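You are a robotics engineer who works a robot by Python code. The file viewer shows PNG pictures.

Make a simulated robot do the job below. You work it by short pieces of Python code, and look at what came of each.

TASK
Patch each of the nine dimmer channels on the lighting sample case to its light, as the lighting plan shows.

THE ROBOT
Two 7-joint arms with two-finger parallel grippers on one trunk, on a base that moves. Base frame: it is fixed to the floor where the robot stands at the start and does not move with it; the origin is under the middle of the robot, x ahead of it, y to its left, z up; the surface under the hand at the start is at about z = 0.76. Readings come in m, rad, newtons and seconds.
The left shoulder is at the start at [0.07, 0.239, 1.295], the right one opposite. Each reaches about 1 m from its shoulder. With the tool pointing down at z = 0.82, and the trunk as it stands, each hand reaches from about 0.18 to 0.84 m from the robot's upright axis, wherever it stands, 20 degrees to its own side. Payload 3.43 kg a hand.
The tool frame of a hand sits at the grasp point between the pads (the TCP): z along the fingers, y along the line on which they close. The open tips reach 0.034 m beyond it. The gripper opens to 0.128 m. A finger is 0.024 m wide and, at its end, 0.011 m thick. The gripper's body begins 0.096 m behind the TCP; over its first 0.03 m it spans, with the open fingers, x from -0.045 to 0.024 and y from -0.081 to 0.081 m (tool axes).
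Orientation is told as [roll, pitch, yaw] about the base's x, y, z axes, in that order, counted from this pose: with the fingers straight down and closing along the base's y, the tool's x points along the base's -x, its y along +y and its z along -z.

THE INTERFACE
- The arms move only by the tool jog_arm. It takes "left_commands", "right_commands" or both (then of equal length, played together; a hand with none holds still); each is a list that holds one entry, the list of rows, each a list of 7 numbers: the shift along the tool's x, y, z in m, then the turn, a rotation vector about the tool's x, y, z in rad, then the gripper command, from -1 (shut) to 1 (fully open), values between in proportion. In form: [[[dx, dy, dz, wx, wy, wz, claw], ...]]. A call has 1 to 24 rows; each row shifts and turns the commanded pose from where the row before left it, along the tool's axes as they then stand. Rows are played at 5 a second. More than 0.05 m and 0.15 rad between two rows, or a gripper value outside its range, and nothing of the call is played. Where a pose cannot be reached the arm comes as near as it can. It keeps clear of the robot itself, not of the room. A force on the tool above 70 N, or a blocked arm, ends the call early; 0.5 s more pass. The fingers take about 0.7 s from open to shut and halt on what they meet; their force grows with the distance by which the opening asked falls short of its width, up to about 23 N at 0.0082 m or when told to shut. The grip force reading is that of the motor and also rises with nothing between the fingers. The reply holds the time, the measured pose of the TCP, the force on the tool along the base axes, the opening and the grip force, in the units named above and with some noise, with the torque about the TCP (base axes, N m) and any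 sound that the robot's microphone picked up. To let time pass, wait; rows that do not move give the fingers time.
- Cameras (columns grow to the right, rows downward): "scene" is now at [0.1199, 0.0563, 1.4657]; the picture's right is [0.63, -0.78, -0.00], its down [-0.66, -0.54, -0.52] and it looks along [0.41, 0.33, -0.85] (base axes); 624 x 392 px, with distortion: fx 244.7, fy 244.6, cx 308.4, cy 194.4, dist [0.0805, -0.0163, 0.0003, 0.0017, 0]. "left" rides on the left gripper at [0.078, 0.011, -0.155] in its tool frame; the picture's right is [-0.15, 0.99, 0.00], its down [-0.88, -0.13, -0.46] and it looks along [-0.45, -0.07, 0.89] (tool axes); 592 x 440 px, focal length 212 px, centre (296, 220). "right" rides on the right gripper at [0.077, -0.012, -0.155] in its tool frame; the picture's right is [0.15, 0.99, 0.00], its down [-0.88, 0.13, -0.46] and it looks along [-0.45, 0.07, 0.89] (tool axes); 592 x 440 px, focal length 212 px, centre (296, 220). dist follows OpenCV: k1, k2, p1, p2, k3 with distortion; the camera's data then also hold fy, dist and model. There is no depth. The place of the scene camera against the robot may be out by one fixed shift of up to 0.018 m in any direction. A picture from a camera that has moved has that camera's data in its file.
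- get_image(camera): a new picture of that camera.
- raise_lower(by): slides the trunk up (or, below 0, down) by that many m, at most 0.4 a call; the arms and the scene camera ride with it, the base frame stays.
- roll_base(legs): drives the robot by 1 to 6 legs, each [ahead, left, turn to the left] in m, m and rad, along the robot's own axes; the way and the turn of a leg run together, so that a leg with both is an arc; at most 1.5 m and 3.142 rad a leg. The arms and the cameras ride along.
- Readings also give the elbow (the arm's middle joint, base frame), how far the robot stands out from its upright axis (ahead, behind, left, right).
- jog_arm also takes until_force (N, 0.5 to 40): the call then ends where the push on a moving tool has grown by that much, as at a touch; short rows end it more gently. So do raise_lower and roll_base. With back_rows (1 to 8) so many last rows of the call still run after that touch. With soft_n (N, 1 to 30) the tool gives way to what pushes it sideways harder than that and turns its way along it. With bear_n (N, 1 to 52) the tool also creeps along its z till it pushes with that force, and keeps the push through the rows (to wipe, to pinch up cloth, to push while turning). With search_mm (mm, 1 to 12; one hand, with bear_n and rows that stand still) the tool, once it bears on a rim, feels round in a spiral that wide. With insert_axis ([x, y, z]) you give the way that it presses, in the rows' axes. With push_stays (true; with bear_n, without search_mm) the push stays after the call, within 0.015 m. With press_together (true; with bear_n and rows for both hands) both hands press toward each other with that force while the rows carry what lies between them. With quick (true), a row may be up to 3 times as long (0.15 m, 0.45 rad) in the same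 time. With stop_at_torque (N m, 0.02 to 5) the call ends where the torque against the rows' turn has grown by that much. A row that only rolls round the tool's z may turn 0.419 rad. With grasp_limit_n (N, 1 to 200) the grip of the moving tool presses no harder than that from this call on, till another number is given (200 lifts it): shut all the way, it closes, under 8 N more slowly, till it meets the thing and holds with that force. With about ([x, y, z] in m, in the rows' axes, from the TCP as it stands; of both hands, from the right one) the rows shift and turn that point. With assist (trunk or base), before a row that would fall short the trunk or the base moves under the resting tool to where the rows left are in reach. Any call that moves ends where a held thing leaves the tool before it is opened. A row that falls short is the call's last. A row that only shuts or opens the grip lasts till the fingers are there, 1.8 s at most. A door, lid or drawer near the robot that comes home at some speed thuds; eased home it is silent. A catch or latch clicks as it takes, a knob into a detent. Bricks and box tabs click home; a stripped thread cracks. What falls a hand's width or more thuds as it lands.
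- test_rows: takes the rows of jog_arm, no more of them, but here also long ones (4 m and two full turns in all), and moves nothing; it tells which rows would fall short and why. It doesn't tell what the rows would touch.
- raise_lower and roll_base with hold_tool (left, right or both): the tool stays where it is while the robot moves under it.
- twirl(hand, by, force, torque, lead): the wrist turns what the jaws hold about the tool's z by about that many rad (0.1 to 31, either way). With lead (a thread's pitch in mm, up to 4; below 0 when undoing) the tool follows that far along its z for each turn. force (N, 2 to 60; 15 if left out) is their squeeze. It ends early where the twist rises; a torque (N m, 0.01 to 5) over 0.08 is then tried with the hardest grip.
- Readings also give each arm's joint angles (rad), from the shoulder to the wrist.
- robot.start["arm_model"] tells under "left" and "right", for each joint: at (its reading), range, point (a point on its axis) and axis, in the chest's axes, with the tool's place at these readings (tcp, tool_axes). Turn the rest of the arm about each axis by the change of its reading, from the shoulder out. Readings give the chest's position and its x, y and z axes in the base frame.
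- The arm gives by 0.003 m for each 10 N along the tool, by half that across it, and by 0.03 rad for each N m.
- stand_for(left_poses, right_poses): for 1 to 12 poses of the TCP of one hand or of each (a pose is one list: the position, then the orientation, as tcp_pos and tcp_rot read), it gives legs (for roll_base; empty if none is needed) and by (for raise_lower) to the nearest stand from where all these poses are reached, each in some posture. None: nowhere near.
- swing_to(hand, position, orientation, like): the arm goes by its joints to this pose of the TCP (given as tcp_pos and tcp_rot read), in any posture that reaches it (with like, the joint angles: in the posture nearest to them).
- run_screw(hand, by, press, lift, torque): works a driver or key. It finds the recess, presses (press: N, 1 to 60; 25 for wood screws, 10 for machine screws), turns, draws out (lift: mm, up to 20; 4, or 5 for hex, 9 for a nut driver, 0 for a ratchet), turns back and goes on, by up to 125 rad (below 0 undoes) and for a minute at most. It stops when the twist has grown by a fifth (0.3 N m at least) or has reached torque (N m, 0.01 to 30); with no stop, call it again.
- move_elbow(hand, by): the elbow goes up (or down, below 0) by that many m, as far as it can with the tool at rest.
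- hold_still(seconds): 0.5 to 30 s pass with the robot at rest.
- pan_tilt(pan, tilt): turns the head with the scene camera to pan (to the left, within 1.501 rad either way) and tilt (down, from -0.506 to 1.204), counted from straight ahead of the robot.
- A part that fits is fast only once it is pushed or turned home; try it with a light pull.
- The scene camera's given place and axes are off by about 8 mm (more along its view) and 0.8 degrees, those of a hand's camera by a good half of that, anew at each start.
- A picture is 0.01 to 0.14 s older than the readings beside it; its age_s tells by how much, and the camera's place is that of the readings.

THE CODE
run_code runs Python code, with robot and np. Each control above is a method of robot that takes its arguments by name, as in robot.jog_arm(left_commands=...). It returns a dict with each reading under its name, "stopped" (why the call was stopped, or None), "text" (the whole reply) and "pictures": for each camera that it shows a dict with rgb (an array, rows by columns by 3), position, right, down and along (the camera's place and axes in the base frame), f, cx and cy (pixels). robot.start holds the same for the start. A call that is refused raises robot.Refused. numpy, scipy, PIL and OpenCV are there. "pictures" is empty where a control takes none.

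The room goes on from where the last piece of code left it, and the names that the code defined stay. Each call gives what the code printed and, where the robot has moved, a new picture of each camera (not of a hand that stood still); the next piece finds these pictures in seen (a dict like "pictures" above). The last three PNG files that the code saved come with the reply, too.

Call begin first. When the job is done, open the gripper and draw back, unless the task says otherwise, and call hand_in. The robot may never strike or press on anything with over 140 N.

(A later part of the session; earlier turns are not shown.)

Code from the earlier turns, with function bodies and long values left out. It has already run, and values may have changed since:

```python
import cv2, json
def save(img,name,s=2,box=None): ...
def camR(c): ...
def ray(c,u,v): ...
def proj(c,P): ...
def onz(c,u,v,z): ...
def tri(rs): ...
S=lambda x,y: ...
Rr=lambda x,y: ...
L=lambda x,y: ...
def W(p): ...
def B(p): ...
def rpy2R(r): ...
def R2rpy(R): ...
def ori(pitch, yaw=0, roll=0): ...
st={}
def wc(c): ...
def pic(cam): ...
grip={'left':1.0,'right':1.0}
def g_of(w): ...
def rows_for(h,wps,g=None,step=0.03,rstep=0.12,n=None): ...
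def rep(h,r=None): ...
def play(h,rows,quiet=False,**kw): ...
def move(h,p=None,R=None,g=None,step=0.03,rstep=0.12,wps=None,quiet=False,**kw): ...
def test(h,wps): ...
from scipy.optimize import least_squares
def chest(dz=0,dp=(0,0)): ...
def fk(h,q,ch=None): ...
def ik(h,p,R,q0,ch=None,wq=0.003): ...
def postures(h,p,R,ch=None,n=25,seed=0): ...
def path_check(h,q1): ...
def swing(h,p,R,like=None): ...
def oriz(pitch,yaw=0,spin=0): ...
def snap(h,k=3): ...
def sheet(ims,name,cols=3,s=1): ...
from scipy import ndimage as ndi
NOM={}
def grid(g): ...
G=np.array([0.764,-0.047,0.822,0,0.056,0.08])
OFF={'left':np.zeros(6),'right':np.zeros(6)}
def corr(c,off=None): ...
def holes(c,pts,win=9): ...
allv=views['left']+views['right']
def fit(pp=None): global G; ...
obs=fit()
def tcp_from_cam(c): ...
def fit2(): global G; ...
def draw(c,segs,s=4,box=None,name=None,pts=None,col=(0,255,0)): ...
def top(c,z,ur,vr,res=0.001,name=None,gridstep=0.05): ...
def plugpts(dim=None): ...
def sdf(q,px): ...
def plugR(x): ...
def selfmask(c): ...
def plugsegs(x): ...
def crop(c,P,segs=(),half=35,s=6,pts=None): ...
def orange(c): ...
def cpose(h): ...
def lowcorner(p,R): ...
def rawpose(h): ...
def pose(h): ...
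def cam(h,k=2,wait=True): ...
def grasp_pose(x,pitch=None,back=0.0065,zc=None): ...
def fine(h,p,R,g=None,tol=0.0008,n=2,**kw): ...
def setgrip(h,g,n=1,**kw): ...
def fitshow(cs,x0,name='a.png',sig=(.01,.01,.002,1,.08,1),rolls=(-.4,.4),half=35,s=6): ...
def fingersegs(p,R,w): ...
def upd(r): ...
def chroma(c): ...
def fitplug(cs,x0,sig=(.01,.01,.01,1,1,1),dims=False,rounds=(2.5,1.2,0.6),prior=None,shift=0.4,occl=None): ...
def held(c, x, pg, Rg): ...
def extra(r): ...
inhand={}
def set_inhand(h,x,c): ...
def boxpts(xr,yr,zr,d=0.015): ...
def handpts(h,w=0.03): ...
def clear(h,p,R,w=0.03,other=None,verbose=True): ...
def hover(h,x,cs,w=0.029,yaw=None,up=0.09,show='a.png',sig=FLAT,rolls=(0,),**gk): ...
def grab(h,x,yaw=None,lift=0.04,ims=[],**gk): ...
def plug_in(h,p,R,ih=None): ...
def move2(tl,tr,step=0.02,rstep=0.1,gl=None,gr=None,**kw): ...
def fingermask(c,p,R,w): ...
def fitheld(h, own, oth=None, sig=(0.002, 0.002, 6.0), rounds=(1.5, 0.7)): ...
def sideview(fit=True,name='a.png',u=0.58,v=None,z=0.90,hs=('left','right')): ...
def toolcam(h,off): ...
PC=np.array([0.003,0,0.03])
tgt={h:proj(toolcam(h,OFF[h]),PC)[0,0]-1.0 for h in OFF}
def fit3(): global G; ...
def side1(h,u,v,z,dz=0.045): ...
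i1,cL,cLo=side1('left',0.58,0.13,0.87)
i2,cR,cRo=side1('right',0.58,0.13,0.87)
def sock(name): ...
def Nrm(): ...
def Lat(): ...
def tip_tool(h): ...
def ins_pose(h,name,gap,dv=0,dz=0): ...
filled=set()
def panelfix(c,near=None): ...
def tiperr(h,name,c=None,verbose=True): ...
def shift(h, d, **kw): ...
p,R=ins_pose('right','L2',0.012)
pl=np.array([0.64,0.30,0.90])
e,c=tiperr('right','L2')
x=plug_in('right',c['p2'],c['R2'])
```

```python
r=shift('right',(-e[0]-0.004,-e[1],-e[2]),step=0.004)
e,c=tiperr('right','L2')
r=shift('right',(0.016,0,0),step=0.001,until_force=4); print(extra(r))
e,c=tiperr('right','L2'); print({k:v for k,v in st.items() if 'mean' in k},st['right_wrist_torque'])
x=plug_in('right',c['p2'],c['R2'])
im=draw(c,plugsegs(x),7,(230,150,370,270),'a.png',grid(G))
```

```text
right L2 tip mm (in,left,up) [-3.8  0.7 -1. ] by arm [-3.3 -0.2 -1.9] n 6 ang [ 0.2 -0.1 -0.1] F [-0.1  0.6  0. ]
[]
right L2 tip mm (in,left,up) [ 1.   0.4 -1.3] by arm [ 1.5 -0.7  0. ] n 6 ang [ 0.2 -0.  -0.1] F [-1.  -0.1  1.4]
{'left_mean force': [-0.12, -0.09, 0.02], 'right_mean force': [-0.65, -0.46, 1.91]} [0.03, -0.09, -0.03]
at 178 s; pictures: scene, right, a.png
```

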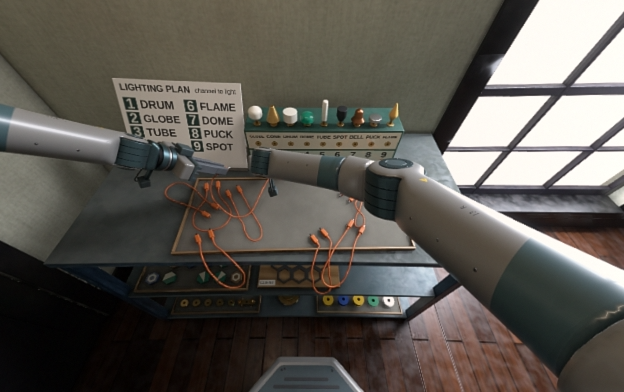

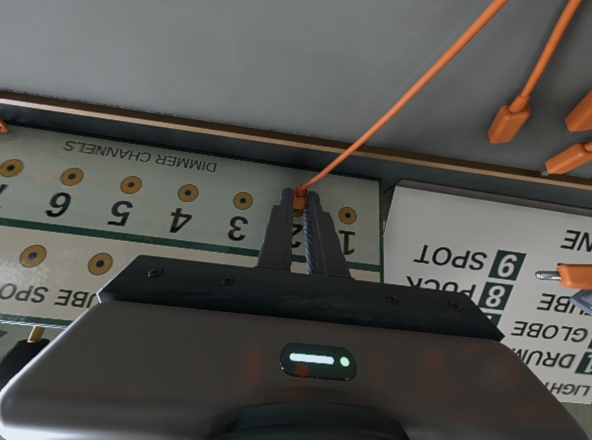

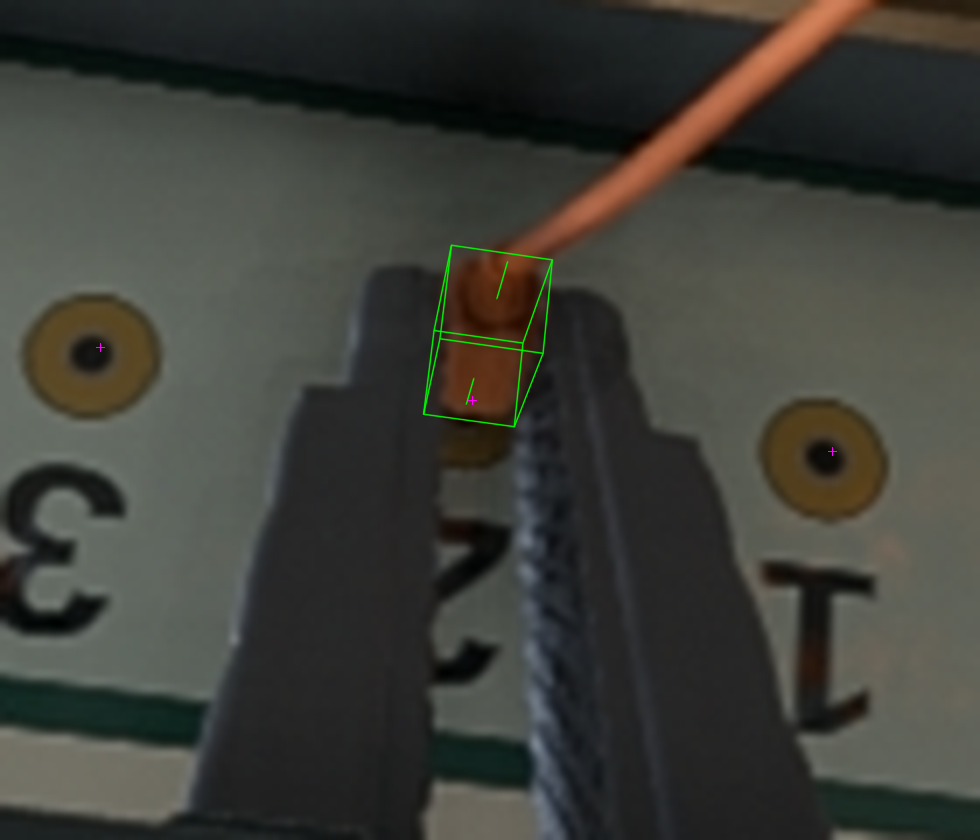

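```python
def extra(r):
    keys=[k+':' for k in robot.start.keys()]+['left joints allow','right joints allow','left_mean force','right_mean force']
    return [l for l in r['text'].split('\n') if not any(l.startswith(k) for k in keys)]
def Fm(h): return W(st[h+'_mean force']).round(1)
r=shift('right',(0,-0.0003,0.0012))
e,c=tiperr('right','L2'); print(Fm('right'))
r=shift('right',(0.012,0,0),step=0.001,until_force=8); print(extra(r))
e,c=tiperr('right','L2'); print(Fm('right'),st['right_wrist_torque'])
x=plug_in('right',c['p2'],c['R2'])
im=draw(c,plugsegs(x),7,(230,150,370,270),'a.png',grid(G))
```

```text
right L2 tip mm (in,left,up) [ 0.6 -0.2 -0.2] by arm [ 0.7 -0.2  0.5] n 5 ang [ 0.2 -0.3 -0.1] F [-1.3  0.4  0. ]
[-1.   0.6 -0. ]
["stopped in row 10 (right hand): the force on the tool changed by as much as was asked; the commanded pose now lies on the row's line, as far along as the tool got"]
right L2 tip mm (in,left,up) [ 5.3 -0.1 -0.2] by arm [ 5.9 -1.  -0.2] n 6 ang [ 0.  -0.3  0.1] F [-1.3  0.1  0.3]
[-1.6 -0.2  0.8] [0.0, -0.02, 0.03]
at 182 s; pictures: scene, right, a.png
```

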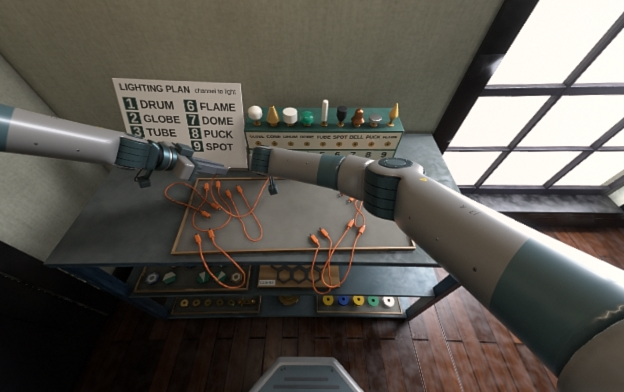

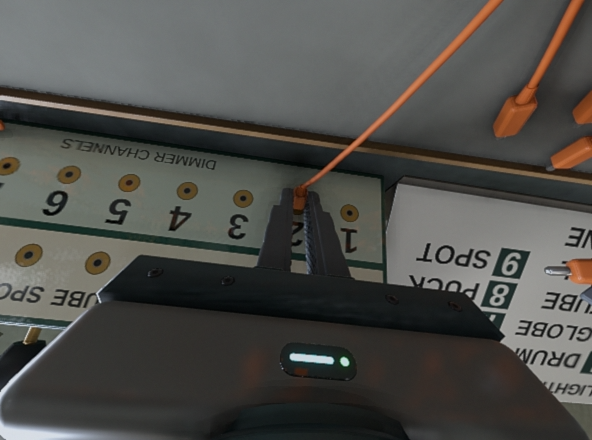

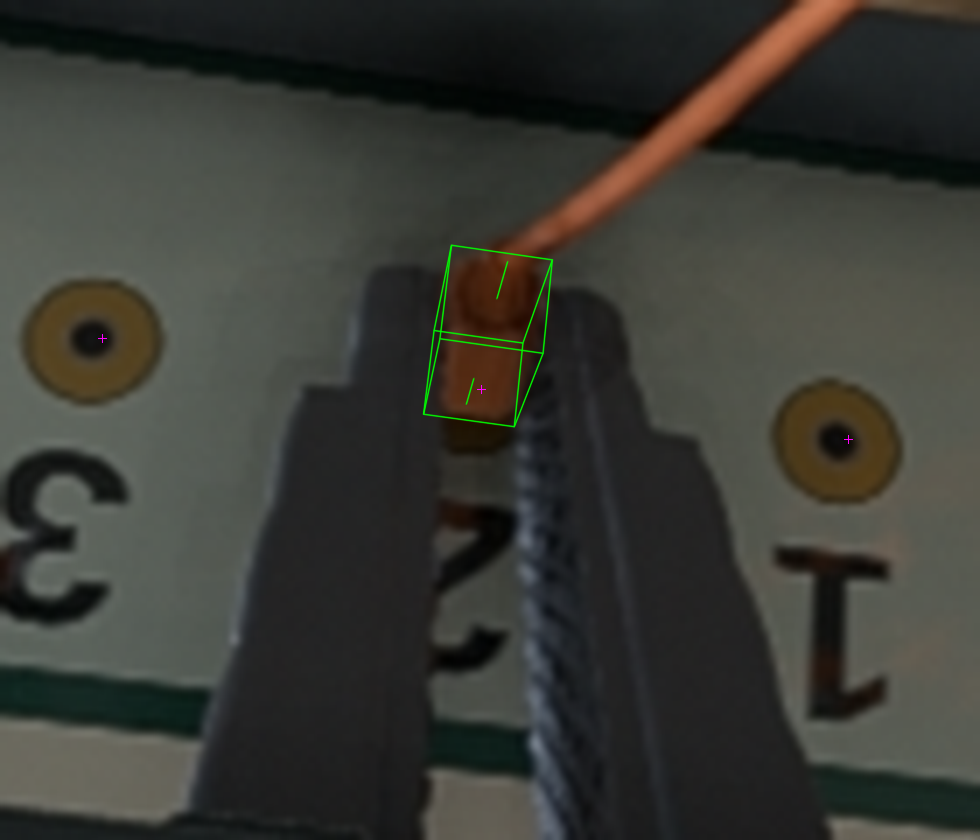

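```python
def nudge(h,d,still=2):
    p,R=pose(h); v=R.T@(d[0]*Nrm()+d[1]*Lat()+[0,0,d[2]])
    rows=[[*map(float,v),0,0,0,grip[h]]]+[[0,0,0,0,0,0,grip[h]]]*still
    return play(h,rows,quiet=True)
for i in range(9):
    r=nudge('right',(0.001,0,0),3); F=Fm('right'); e,c=tiperr('right','L2',cam('right',wait=False),verbose=False)
    print(i,(e*1000).round(1),F,st['right_wrist_torque'],extra(r))
    if -F[0]>18: break
x=plug_in('right',c['p2'],c['R2'])
im=draw(c,plugsegs(x),7,(230,150,370,270),'a.png',grid(G))
```

```text
0 [ 5.3 -0.1 -0.2] [-2.8 -0.7  0.9] [-0.01, -0.01, -0.02] []
1 [ 5.2 -0.1 -0.2] [-4.4 -0.8  0. ] [-0.07, 0.1, -0.01] []
2 [ 5.4 -0.1 -0.3] [-7.1 -1.6  0.3] [-0.09, 0.12, -0.09] []
3 [ 5.3 -0.1 -0.2] [-9.8 -3.1  0.3] [-0.18, 0.18, -0.11] []
4 [ 7.4 -0.  -0.2] [-8.5 -2.9  0.2] [-0.16, 0.2, -0.08] []
5 [ 8.5 -0.1 -0.1] [-8.2 -1.9  1.1] [-0.11, 0.09, -0.05] ['heard: snap']
6 [ 9.5 -0.1 -0.2] [-8.1 -1.7  1.5] [-0.09, 0.16, -0.05] []
7 [ 9.5 -0.1 -0.2] [-9.6 -1.   1.9] [-0.1, 0.16, -0.03] []
8 [ 9.4 -0.  -0.2] [-10.3  -2.    0.5] [-0.15, 0.23, -0.08] []
at 190 s; pictures: scene, right, a.png
```

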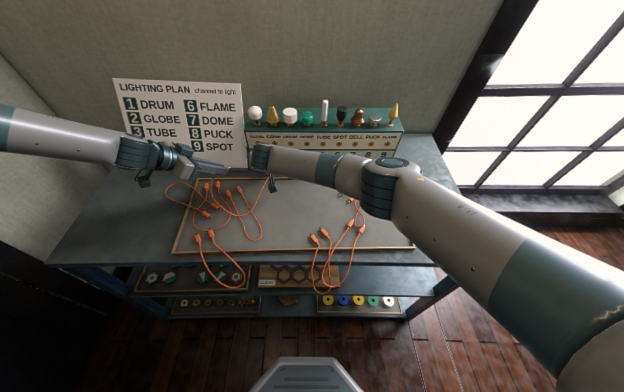

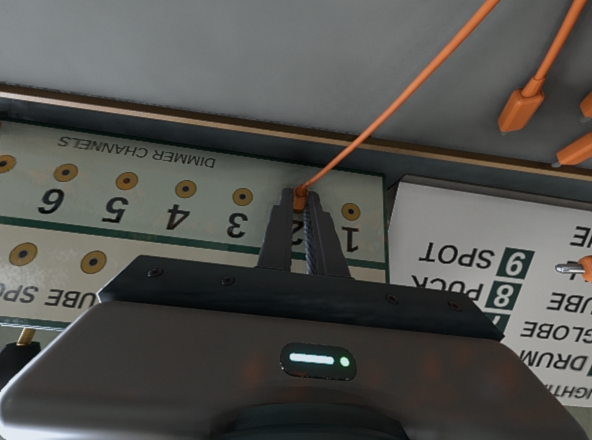

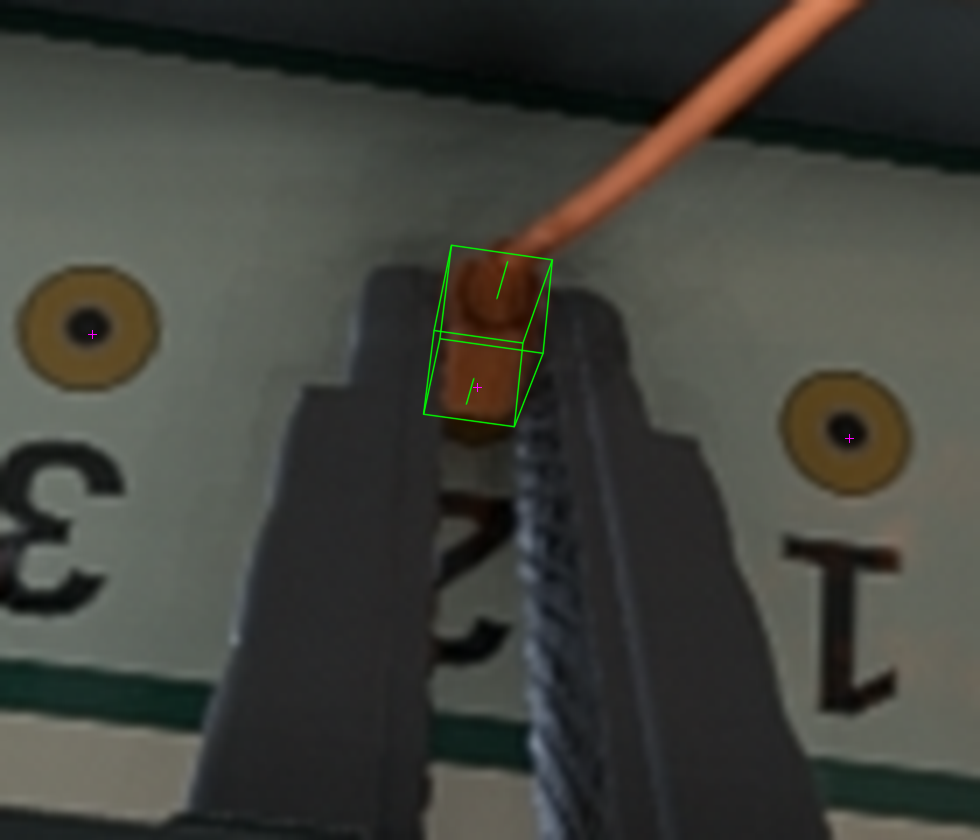

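```python
def probe(h,name,d):
    r=nudge(h,d,3); F=Fm(h); e,c=tiperr(h,name,cam(h,wait=False),verbose=False)
    print('  ',(np.array(d)*1000).round(1),'tip',(e*1000).round(1),'F',F,extra(r) or ''); return e,F,r,c
for d in(0.001,0.001,-0.003,-0.002,-0.001): e,F,r,c=probe('right','L2',(d,0,0))
while F[0]<2.0 and e[0]>0.009: e,F,r,c=probe('right','L2',(-0.001,0,0))
```

```text
[1. 0. 0.] tip [ 9.6 -0.  -0.3] F [-12.7  -2.9   0.7] 
   [1. 0. 0.] tip [ 9.6 -0.1 -0.3] F [-15.8  -3.9   1.8] 
   [-3.  0.  0.] tip [ 9.7  0.  -0.3] F [-11.3  -2.9   0.8] 
   [-2.  0.  0.] tip [ 9.4 -0.1 -0.1] F [-6.8 -2.   0.1] 
   [-1.  0.  0.] tip [ 9.5 -0.  -0.2] F [-3.9 -3.   1.3] 
   [-1.  0.  0.] tip [ 9.5  0.  -0.1] F [-1.3 -1.2  1. ] 
   [-1.  0.  0.] tip [ 9.4  0.  -0.1] F [ 1.9 -0.3 -0.6] 
   [-1.  0.  0.] tip [ 9.3 -0.  -0.1] F [ 3.6  0.1 -0.2]
at 198 s; pictures: scene
```

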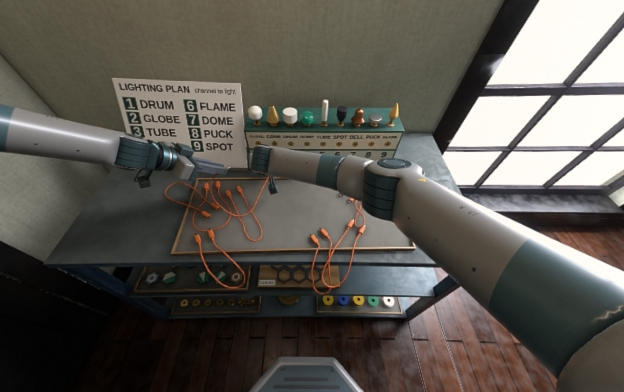

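```python
e,F,r,c=probe('right','L2',(0.004,0,0))
e,F,r,c=probe('right','L2',(-0.0015,0,0))
r=setgrip('right',g_of(0.026)); r=setgrip('right',g_of(0.026),1)
filled.add('L2')
p,R=pose('right'); r=move('right',p+[-0.02,0,0.045],R,step=0.008,until_force=5)
r=move('right',(0.62,-0.02,0.93),ori(45,30),step=0.02)
c=cam('right')
def seated(name): return np.r_[sock(name)-0.014*Nrm(),G[3],0,0]
x=seated('L2'); sheet([crop(c,x[:3],[],30,8),crop(c,x[:3],plugsegs(x),30,8)],'a.png',2)
```

```text
[4. 0. 0.] tip [ 9.4 -0.  -0.1] F [-3.8 -1.6  1.7] 
   [-1.5  0.   0. ] tip [ 9.4 -0.  -0.1] F [-3.5 -1.7  2. ] 
right pos [0.7124 0.1226 0.8853] z [ 0.7023  0.0102 -0.7118] y [-0.014   0.9999  0.0006] F [-0.3  0.2  0.7] w 0.0261 gf 0.1 elbow [ 0.392 -0.177  1.124]
right pos [ 0.6194 -0.0203  0.932 ] z [ 0.6143  0.3566 -0.7039] y [-0.5031  0.8642 -0.0012] F [ 0.8 -0.6 -1. ] w 0.0261 gf 0.1 elbow [ 0.371 -0.424  1.166]
at 207 s; pictures: scene, right, a.png
```

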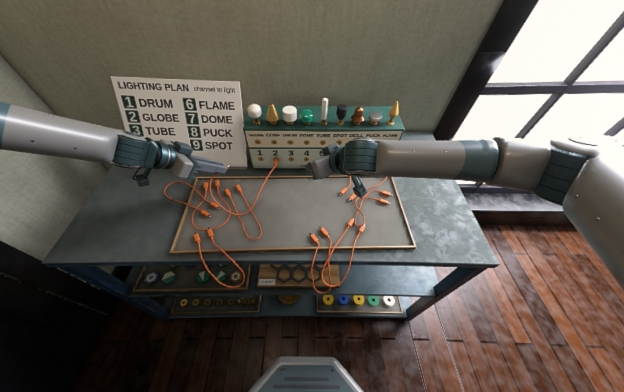

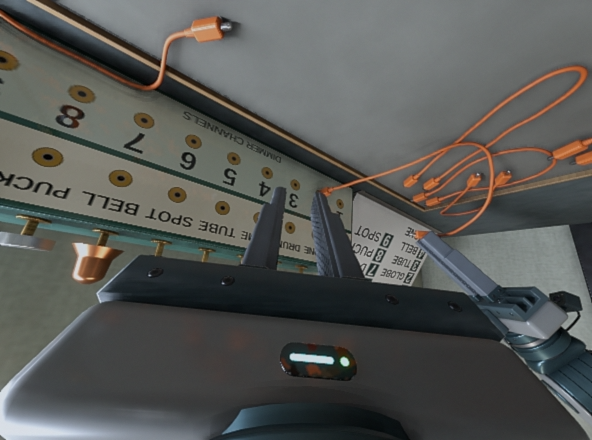

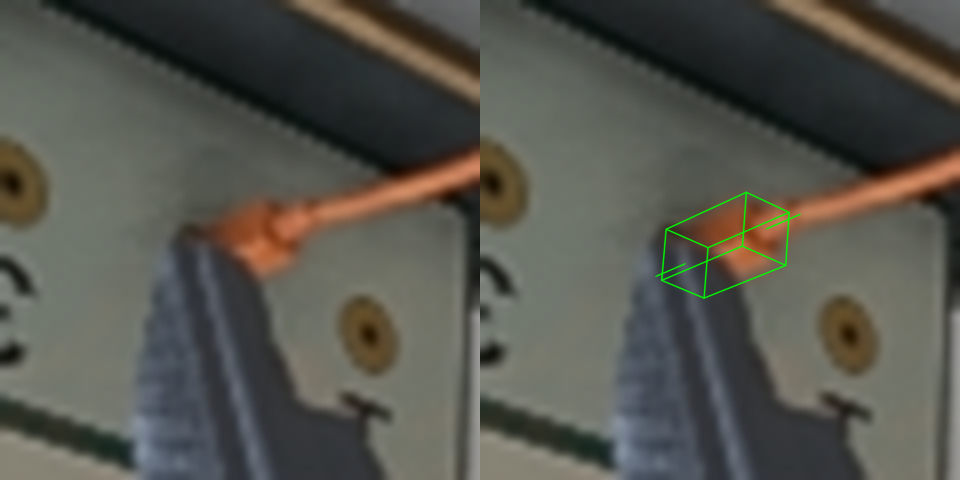

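```python
BIAS={'left':np.array([0,0,0.]),'right':np.array([0,0,-0.0001])}
def align(h,name,gap=0.003,n=5,tol=0.0004):
    for i in range(n):
        e,c=tiperr(h,name,verbose=False); d=np.array([-gap,0,0])+BIAS[h]-e
        if abs(d[0])<0.0015 and np.abs(d[1:]).max()<tol: break
        assert np.abs(d).max()<0.03
        nudge(h,d*(1 if i<2 else .7),1)
    else: e,c=tiperr(h,name,verbose=False)
    print(' aligned',(e*1000).round(1),'iters',i,'F',Fm(h)); return e,c
def enter(h,name):
    for k in range(4):
        r=shift(h,(0.011,0,0),step=0.001,until_force=5)
        e,c=tiperr(h,name,verbose=False); F=Fm(h); print(' touch',(e*1000).round(1),'F',F,bool(r['stopped']),[l for l in extra(r) if 'heard' in l])
        if e[0]>0.003: return True
        d=BIAS[h]-e; d[0]=0
        if np.hypot(F[1],F[2])>1.2: d[1:]=0.001*F[1:]/np.hypot(F[1],F[2])
        if np.abs(d).max()<0.0004: return False
        nudge(h,d,1)
    return False
def seat(h,name):
    snap=False; deep=[]
    for k in range(14):
        e,F,r,c=probe(h,name,(0.003 if k==0 else 0.002,0,0)); snap|=any('snap' in l or 'click' in l for l in extra(r)); deep.append(e[0])
        if -F[0]>17 or (snap and -F[0]>12.5 and len(deep)>1 and deep[-1]-deep[-2]<0.0004): break
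    d0=e[0]
    for k in range(12):
        e,F,r,c=probe(h,name,(-float(np.clip((2.6-F[0])/2.8e3,0.0007,0.004)),0,0))
        if F[0]>2.0 or e[0]<d0-0.001: break
    held=F[0]>2.0 and e[0]>d0-0.001
    e,F,r,c=probe(h,name,(0.003,0,0))
    print(' snap',snap,'held',held,'depth',round(d0*1000,1),round(e[0]*1000,1)); return snap and held
def release(h,name,w=0.026,back=(-0.02,0,0.045)):
    setgrip(h,g_of(w)); setgrip(h,g_of(w),1); filled.add(name)
    p,R=pose(h); return move(h,p+np.array(back),R,step=0.008,until_force=5,quiet=True)
def showh(h,name='a.png'):
    c=cam(h,wait=False); x=plug_in(h,c['p2'],c['R2']); return draw(c,plugsegs(x),5,(190,120,410,290),name,grid(G))
p,R=ins_pose('left','U1',0.012); clear('left',p,R)
r=move('left',wps=[(p+[-0.04,0,0.0],R),(p,R)],step=0.012); fine('left',p,R)
e,c=align('left','U1')
ok=enter('left','U1')
if ok: ok=seat('left','U1')
im=showh('left')
```

```text
left clear {'hand': 0.082, 'case': 0.025, 'lamps': 0.032, 'plan': 0.03, 'table': 0.122}
left pos [0.708  0.1808 0.9228] z [ 0.7038  0.0118 -0.7103] y [-0.0177  0.9998 -0.001 ] F [ 0.2 -0.6 -0.1] w 0.0119 gf 22.7 elbow [0.39  0.428 1.266]
 aligned [-3.1 -0.  -0.5] iters 4 F [0.3 0.1 0.2]
 touch [ 2.1 -0.1  0.4] F [-1.2  0.7  2.6] True []
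 touch [ 3.4 -0.   0.4] F [ 0.4 -0.3  0.3] True []
   [3. 0. 0.] tip [ 3.3 -0.   0.5] F [-3.7 -1.7 -0.3] 
   [2. 0. 0.] tip [3.7 0.  0.6] F [-7.5 -1.8  1.3] 
   [2. 0. 0.] tip [4.6 0.  0.5] F [-10.6  -0.7   2.7] 
   [2. 0. 0.] tip [ 7.6 -0.1  0.5] F [-8.  -0.   3.6] ['heard: snap']
   [2. 0. 0.] tip [ 8.7 -0.2  0.6] F [-9.2 -0.5  3.6] 
   [2. 0. 0.] tip [8.4 0.  0.5] F [-13.6   0.4   4.1] 
   [-4.  0.  0.] tip [ 8.7 -0.1  0.5] F [-6.6  0.2  1.7] 
   [-3.3  0.   0. ] tip [ 8.6 -0.2  0.5] F [ 0.6 -0.4  0.5] 
   [-0.7  0.   0. ] tip [ 8.7 -0.2  0.5] F [ 2.3 -1.   0.3] 
   [3. 0. 0.] tip [ 9.1 -0.4  0.5] F [-3.6 -0.2  1.4] 
 snap True held True depth 8.4 9.1
at 233 s; pictures: scene, left, a.png
```

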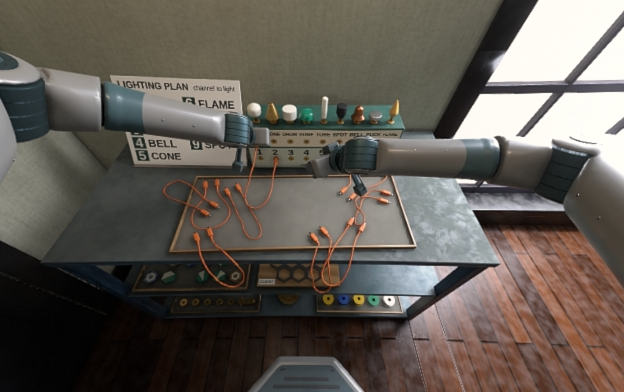

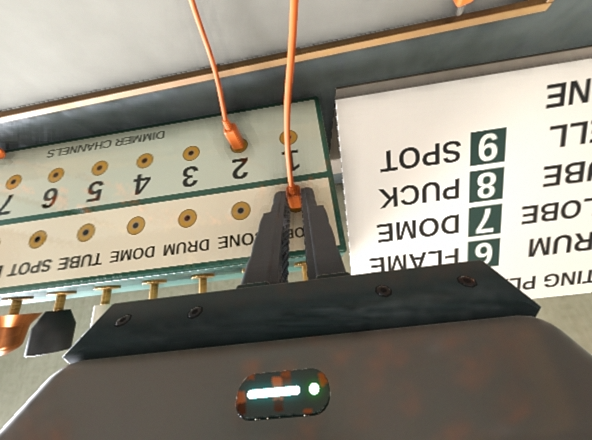

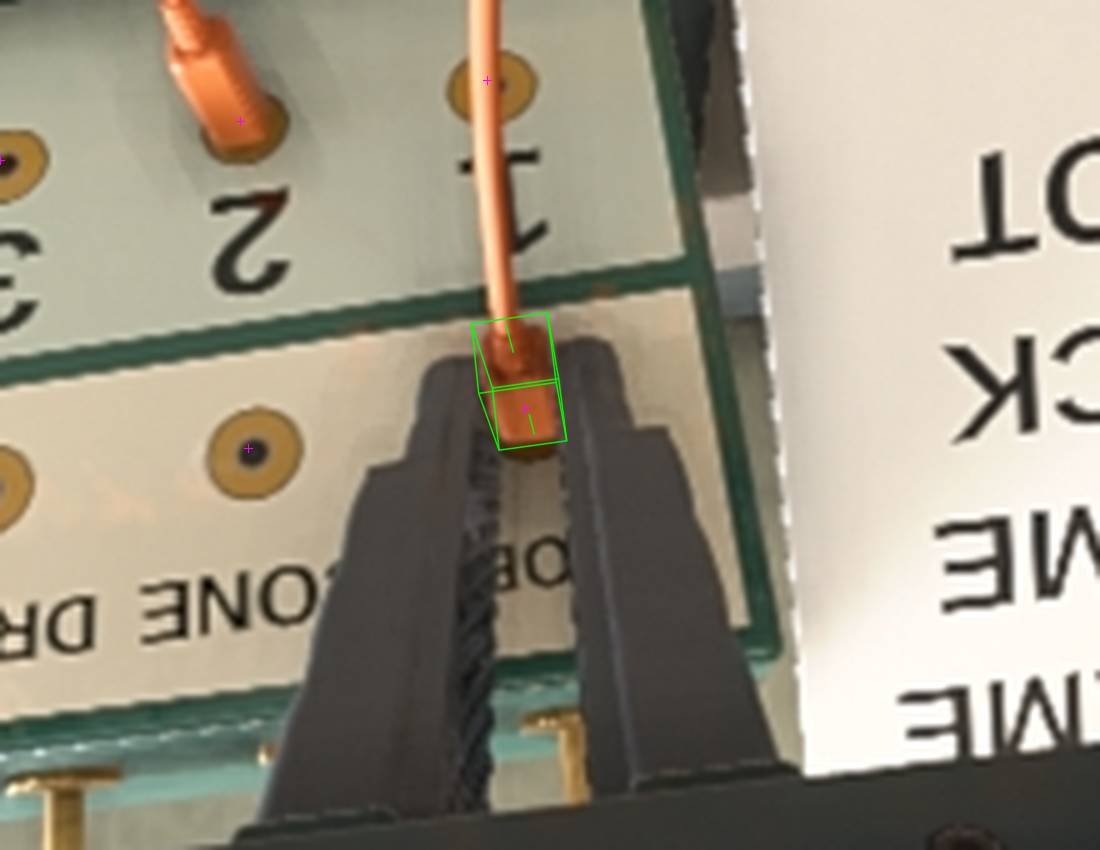

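```python
BIAS['left']=np.array([0,-0.0001,0.0005])
r=release('left','U1'); print(r['stopped'])
r=move('left',(0.60,0.36,1.0),ori(30,-40),g=1,quiet=True)
r=move('right',(0.65,0.0,0.90),ori(40,70),g=1,quiet=True)
cs=pic('scene'); save(cs['rgb'],'a.png',5,(150,110,430,310))
```

```text
None
at 241 s; pictures: scene, right, left, a.png
```

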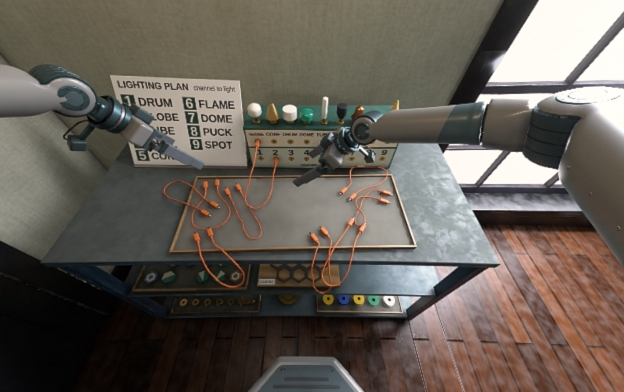

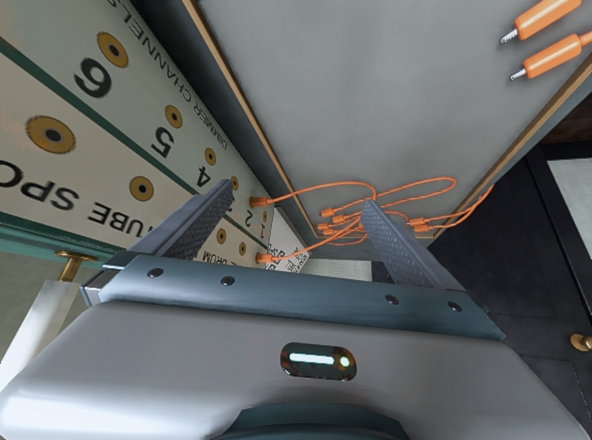

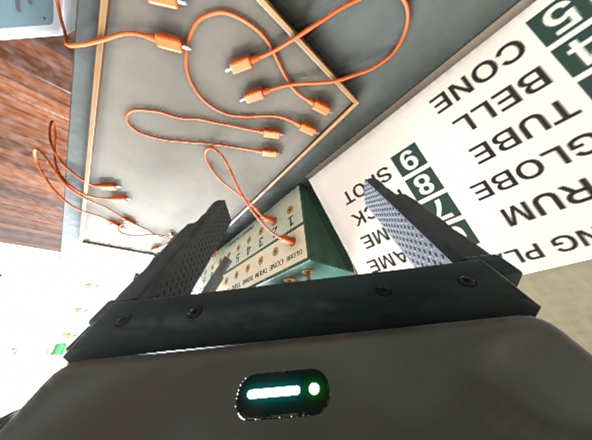

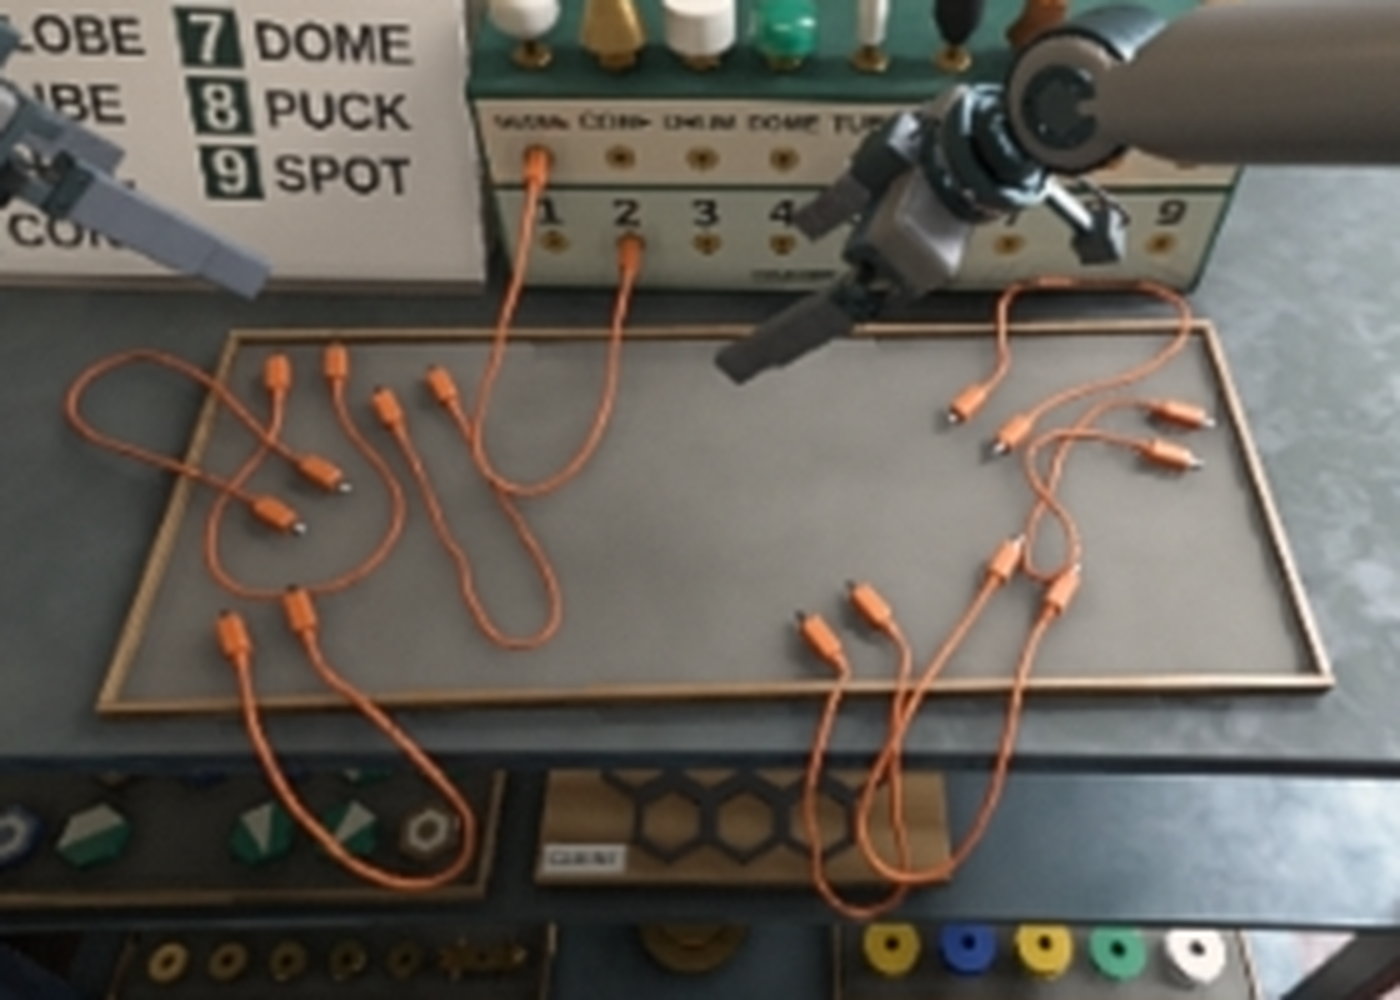

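```python
r=move('right',wps=[((0.62,-0.15,0.93),ori(25,30)),((0.69,-0.22,0.86),ori(25,0))],g=g_of(0.10),quiet=True); ca=cam('right')
r=move('right',(0.66,-0.20,0.87),ori(15,70),quiet=True); cb=cam('right')
r=move('right',(0.58,-0.20,0.87),ori(0,0),quiet=True); cc_=cam('right')
sheet([top(c,0.775,(0.58,0.80),(-0.34,-0.09),0.0004,gridstep=.02) for c in(ca,cb)],'a.png',2)
im=top(cc_,0.775,(0.42,0.68),(-0.34,0.0),0.0003,'b.png',gridstep=.02)
```

```text
at 251 s; pictures: scene, right, a.png, b.png
```

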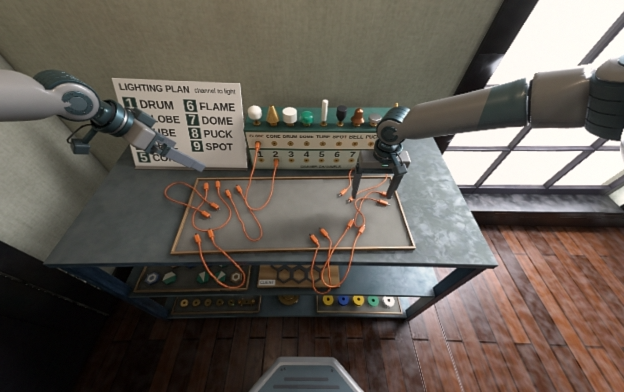

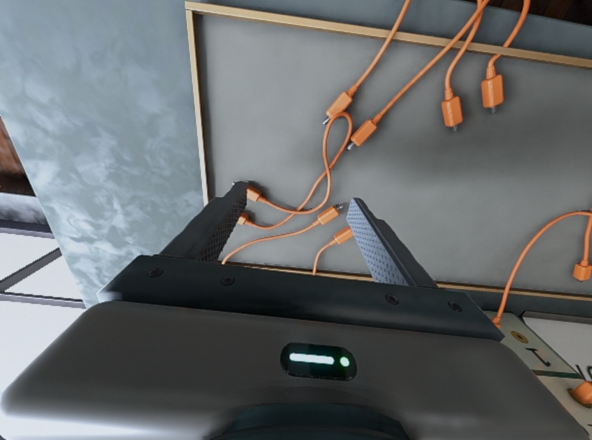

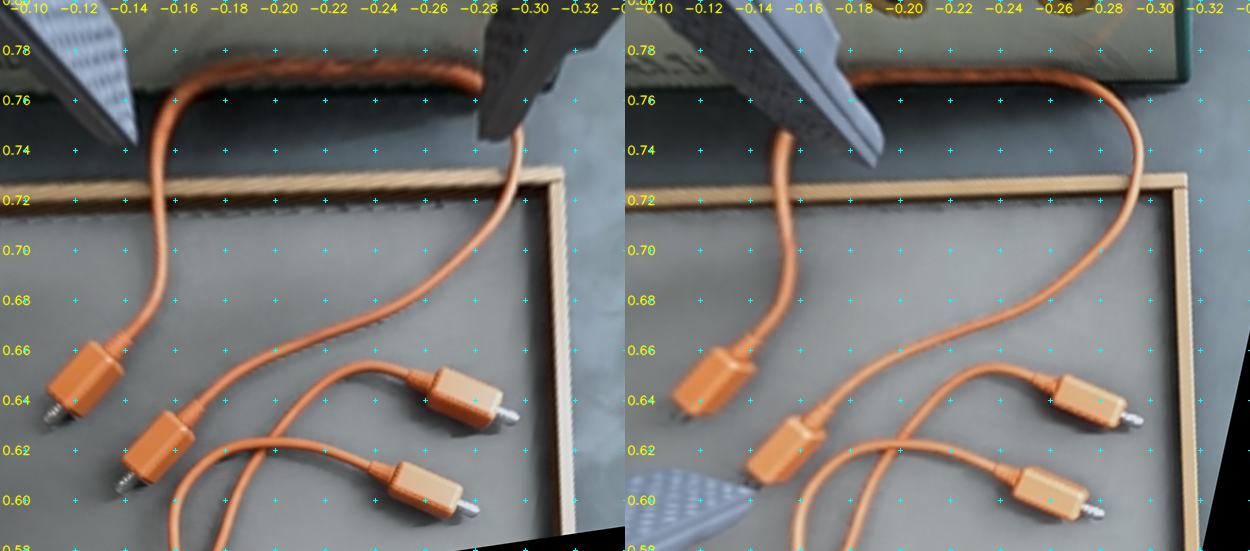

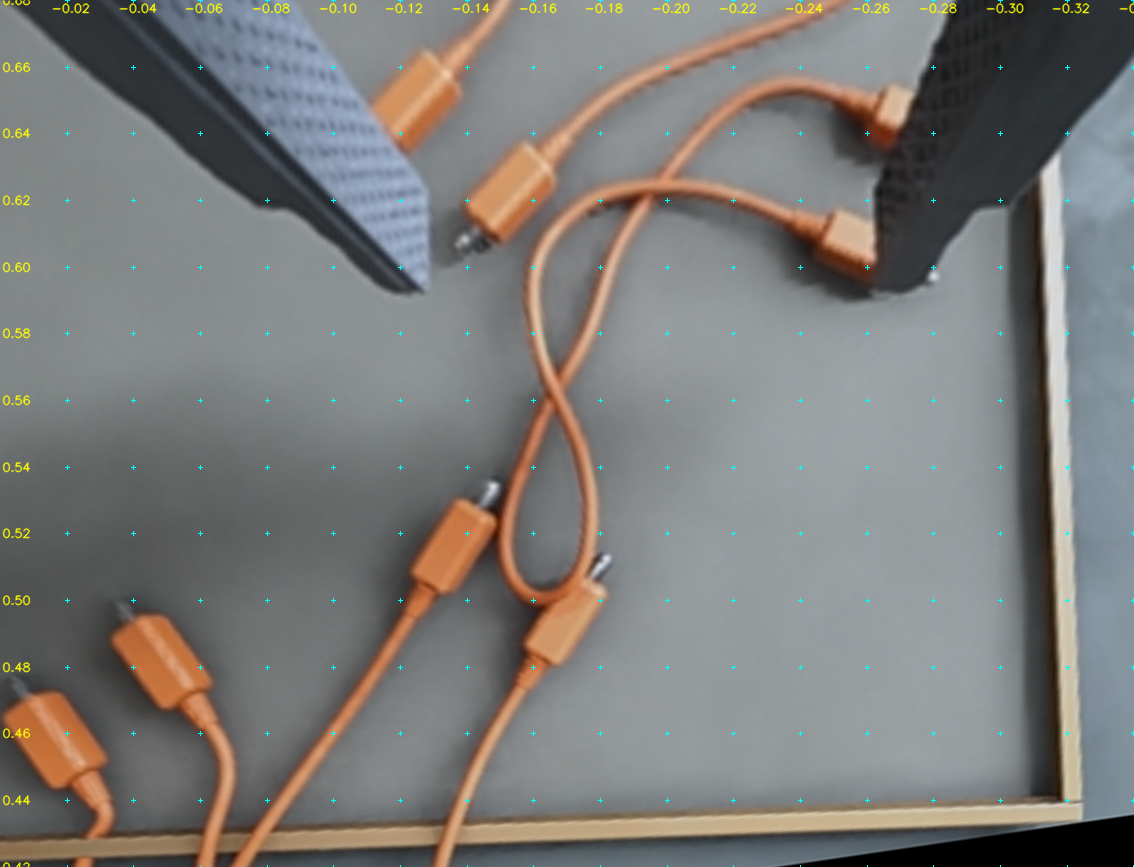

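```python
R=ori(30,0); p=np.array([0.737,-0.2957,0.7705])-R@np.array([.012,0,.034]); clear('right',p,R,0.02)
r=move('right',wps=[(p+[-0.05,0,0.08],R),(p+[0,0,0.025],R)],g=g_of(0.02),quiet=True)
fine('right',p+[0,0,0.015],R)
c1=cam('right')
r=move('right',p,R,step=0.002,until_force=3)
c2=cam('right')
setgrip('right',-1); setgrip('right',-1,1); rep('right'); c3=cam('right')
sheet([crop(c,np.array([0.742,-0.2957,0.779]),[],35,6,[[0.742,-0.2957,0.779]]) for c in(c1,c2,c3)],'a.png',3)
```

```text
right clear {'hand': 0.508, 'case': 0.01, 'lamps': 0.054, 'plan': 0.451, 'table': 0.003}
right pos [ 0.732  -0.2969  0.8063] z [ 0.5039 -0.0009 -0.8638] y [ 0.0009  1.     -0.0005] F [-0.  -0.1  0.8] w 0.0198 gf 0.0 elbow [ 0.372 -0.442  1.206]
right pos [ 0.7323 -0.2966  0.8063] z [ 0.5025 -0.0012 -0.8646] y [ 0.0011  1.     -0.0008] F [0.1 0.8 0. ] w 0.003 gf 23.1 elbow [ 0.372 -0.444  1.208]
at 260 s; pictures: scene, right, a.png
```

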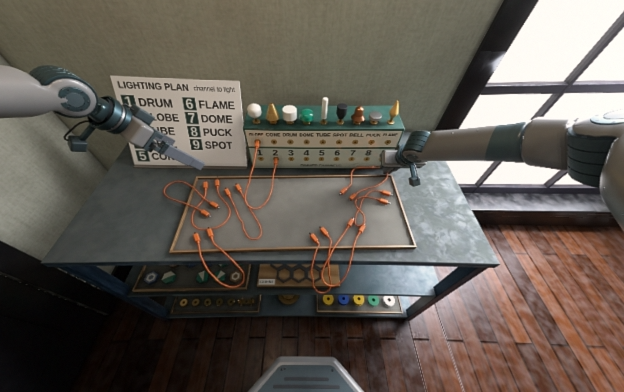

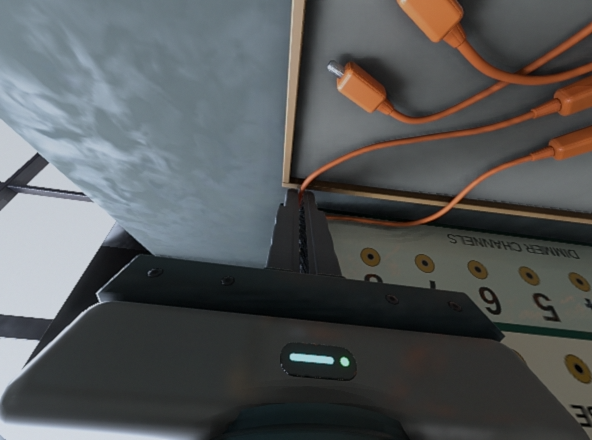

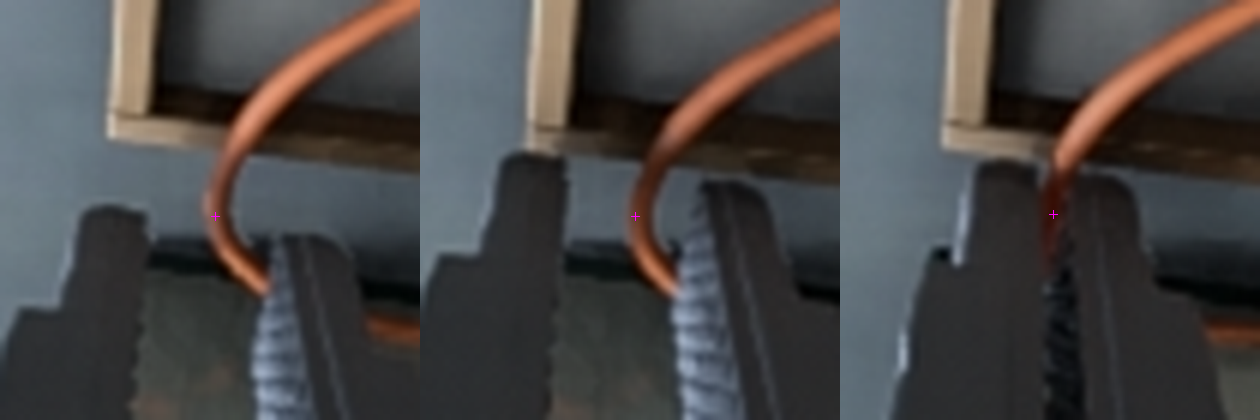

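```python
r=move('right',wps=[((0.715,-0.285,0.86),ori(30,0)),((0.67,-0.20,0.96),ori(25,-10)),((0.64,-0.12,1.03),ori(20,-20))],step=0.015)
cs=pic('scene'); save(cs['rgb'],'a.png',5,(220,80,440,280))
```

```text
right pos [ 0.6396 -0.1218  1.0287] z [ 0.3211 -0.1145 -0.9401] y [0.3407 0.9402 0.0018] F [-0.5 -0.9 -0.5] w 0.003 gf 23.6 elbow [ 0.406 -0.379  1.352]
at 265 s; pictures: scene, right, a.png
```

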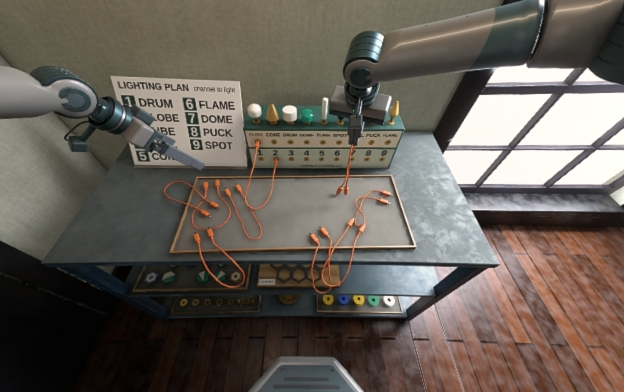

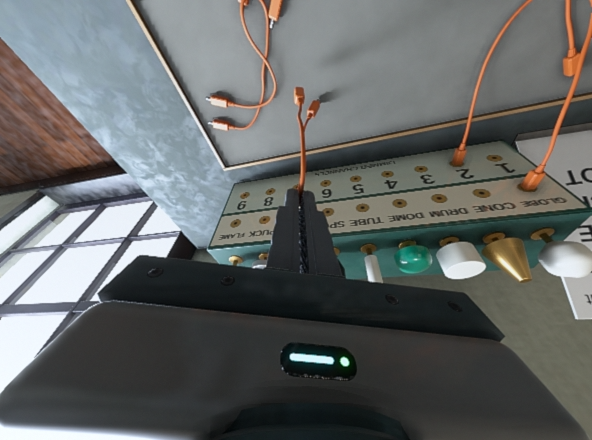

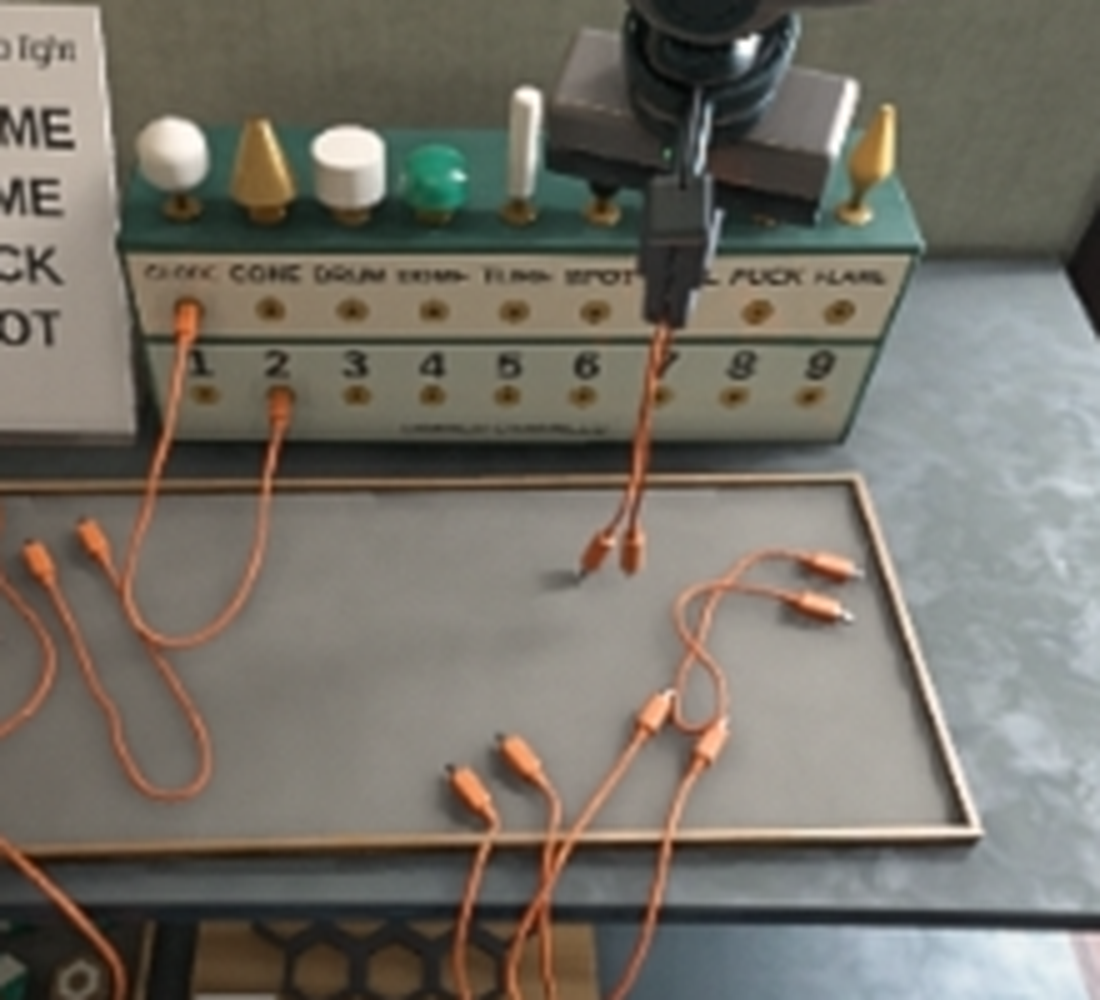

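```python
wps=[((0.63,-0.11,1.085),ori(15,-30)),((0.62,0.02,1.085),ori(5,-85))]
print(test('right',wps+[((0.50,0.02,0.92),ori(5,-85)),((0.40,0.02,0.82),ori(5,-85))]))
r=move('right',wps=wps,step=0.012,rstep=0.07)
upd(robot.hold_still(seconds=2))
cs=pic('scene'); save(cs['rgb'],'a.png',5,(220,80,440,280))
```

```text
every row is in reach
right pos [0.6198 0.0198 1.0871] z [ 0.0088 -0.0863 -0.9962] y [0.9964 0.0853 0.0014] F [ 0.9  0.2 -0.5] w 0.003 gf 23.0 elbow [ 0.432 -0.242  1.365]
at 273 s; pictures: scene, right, a.png
```

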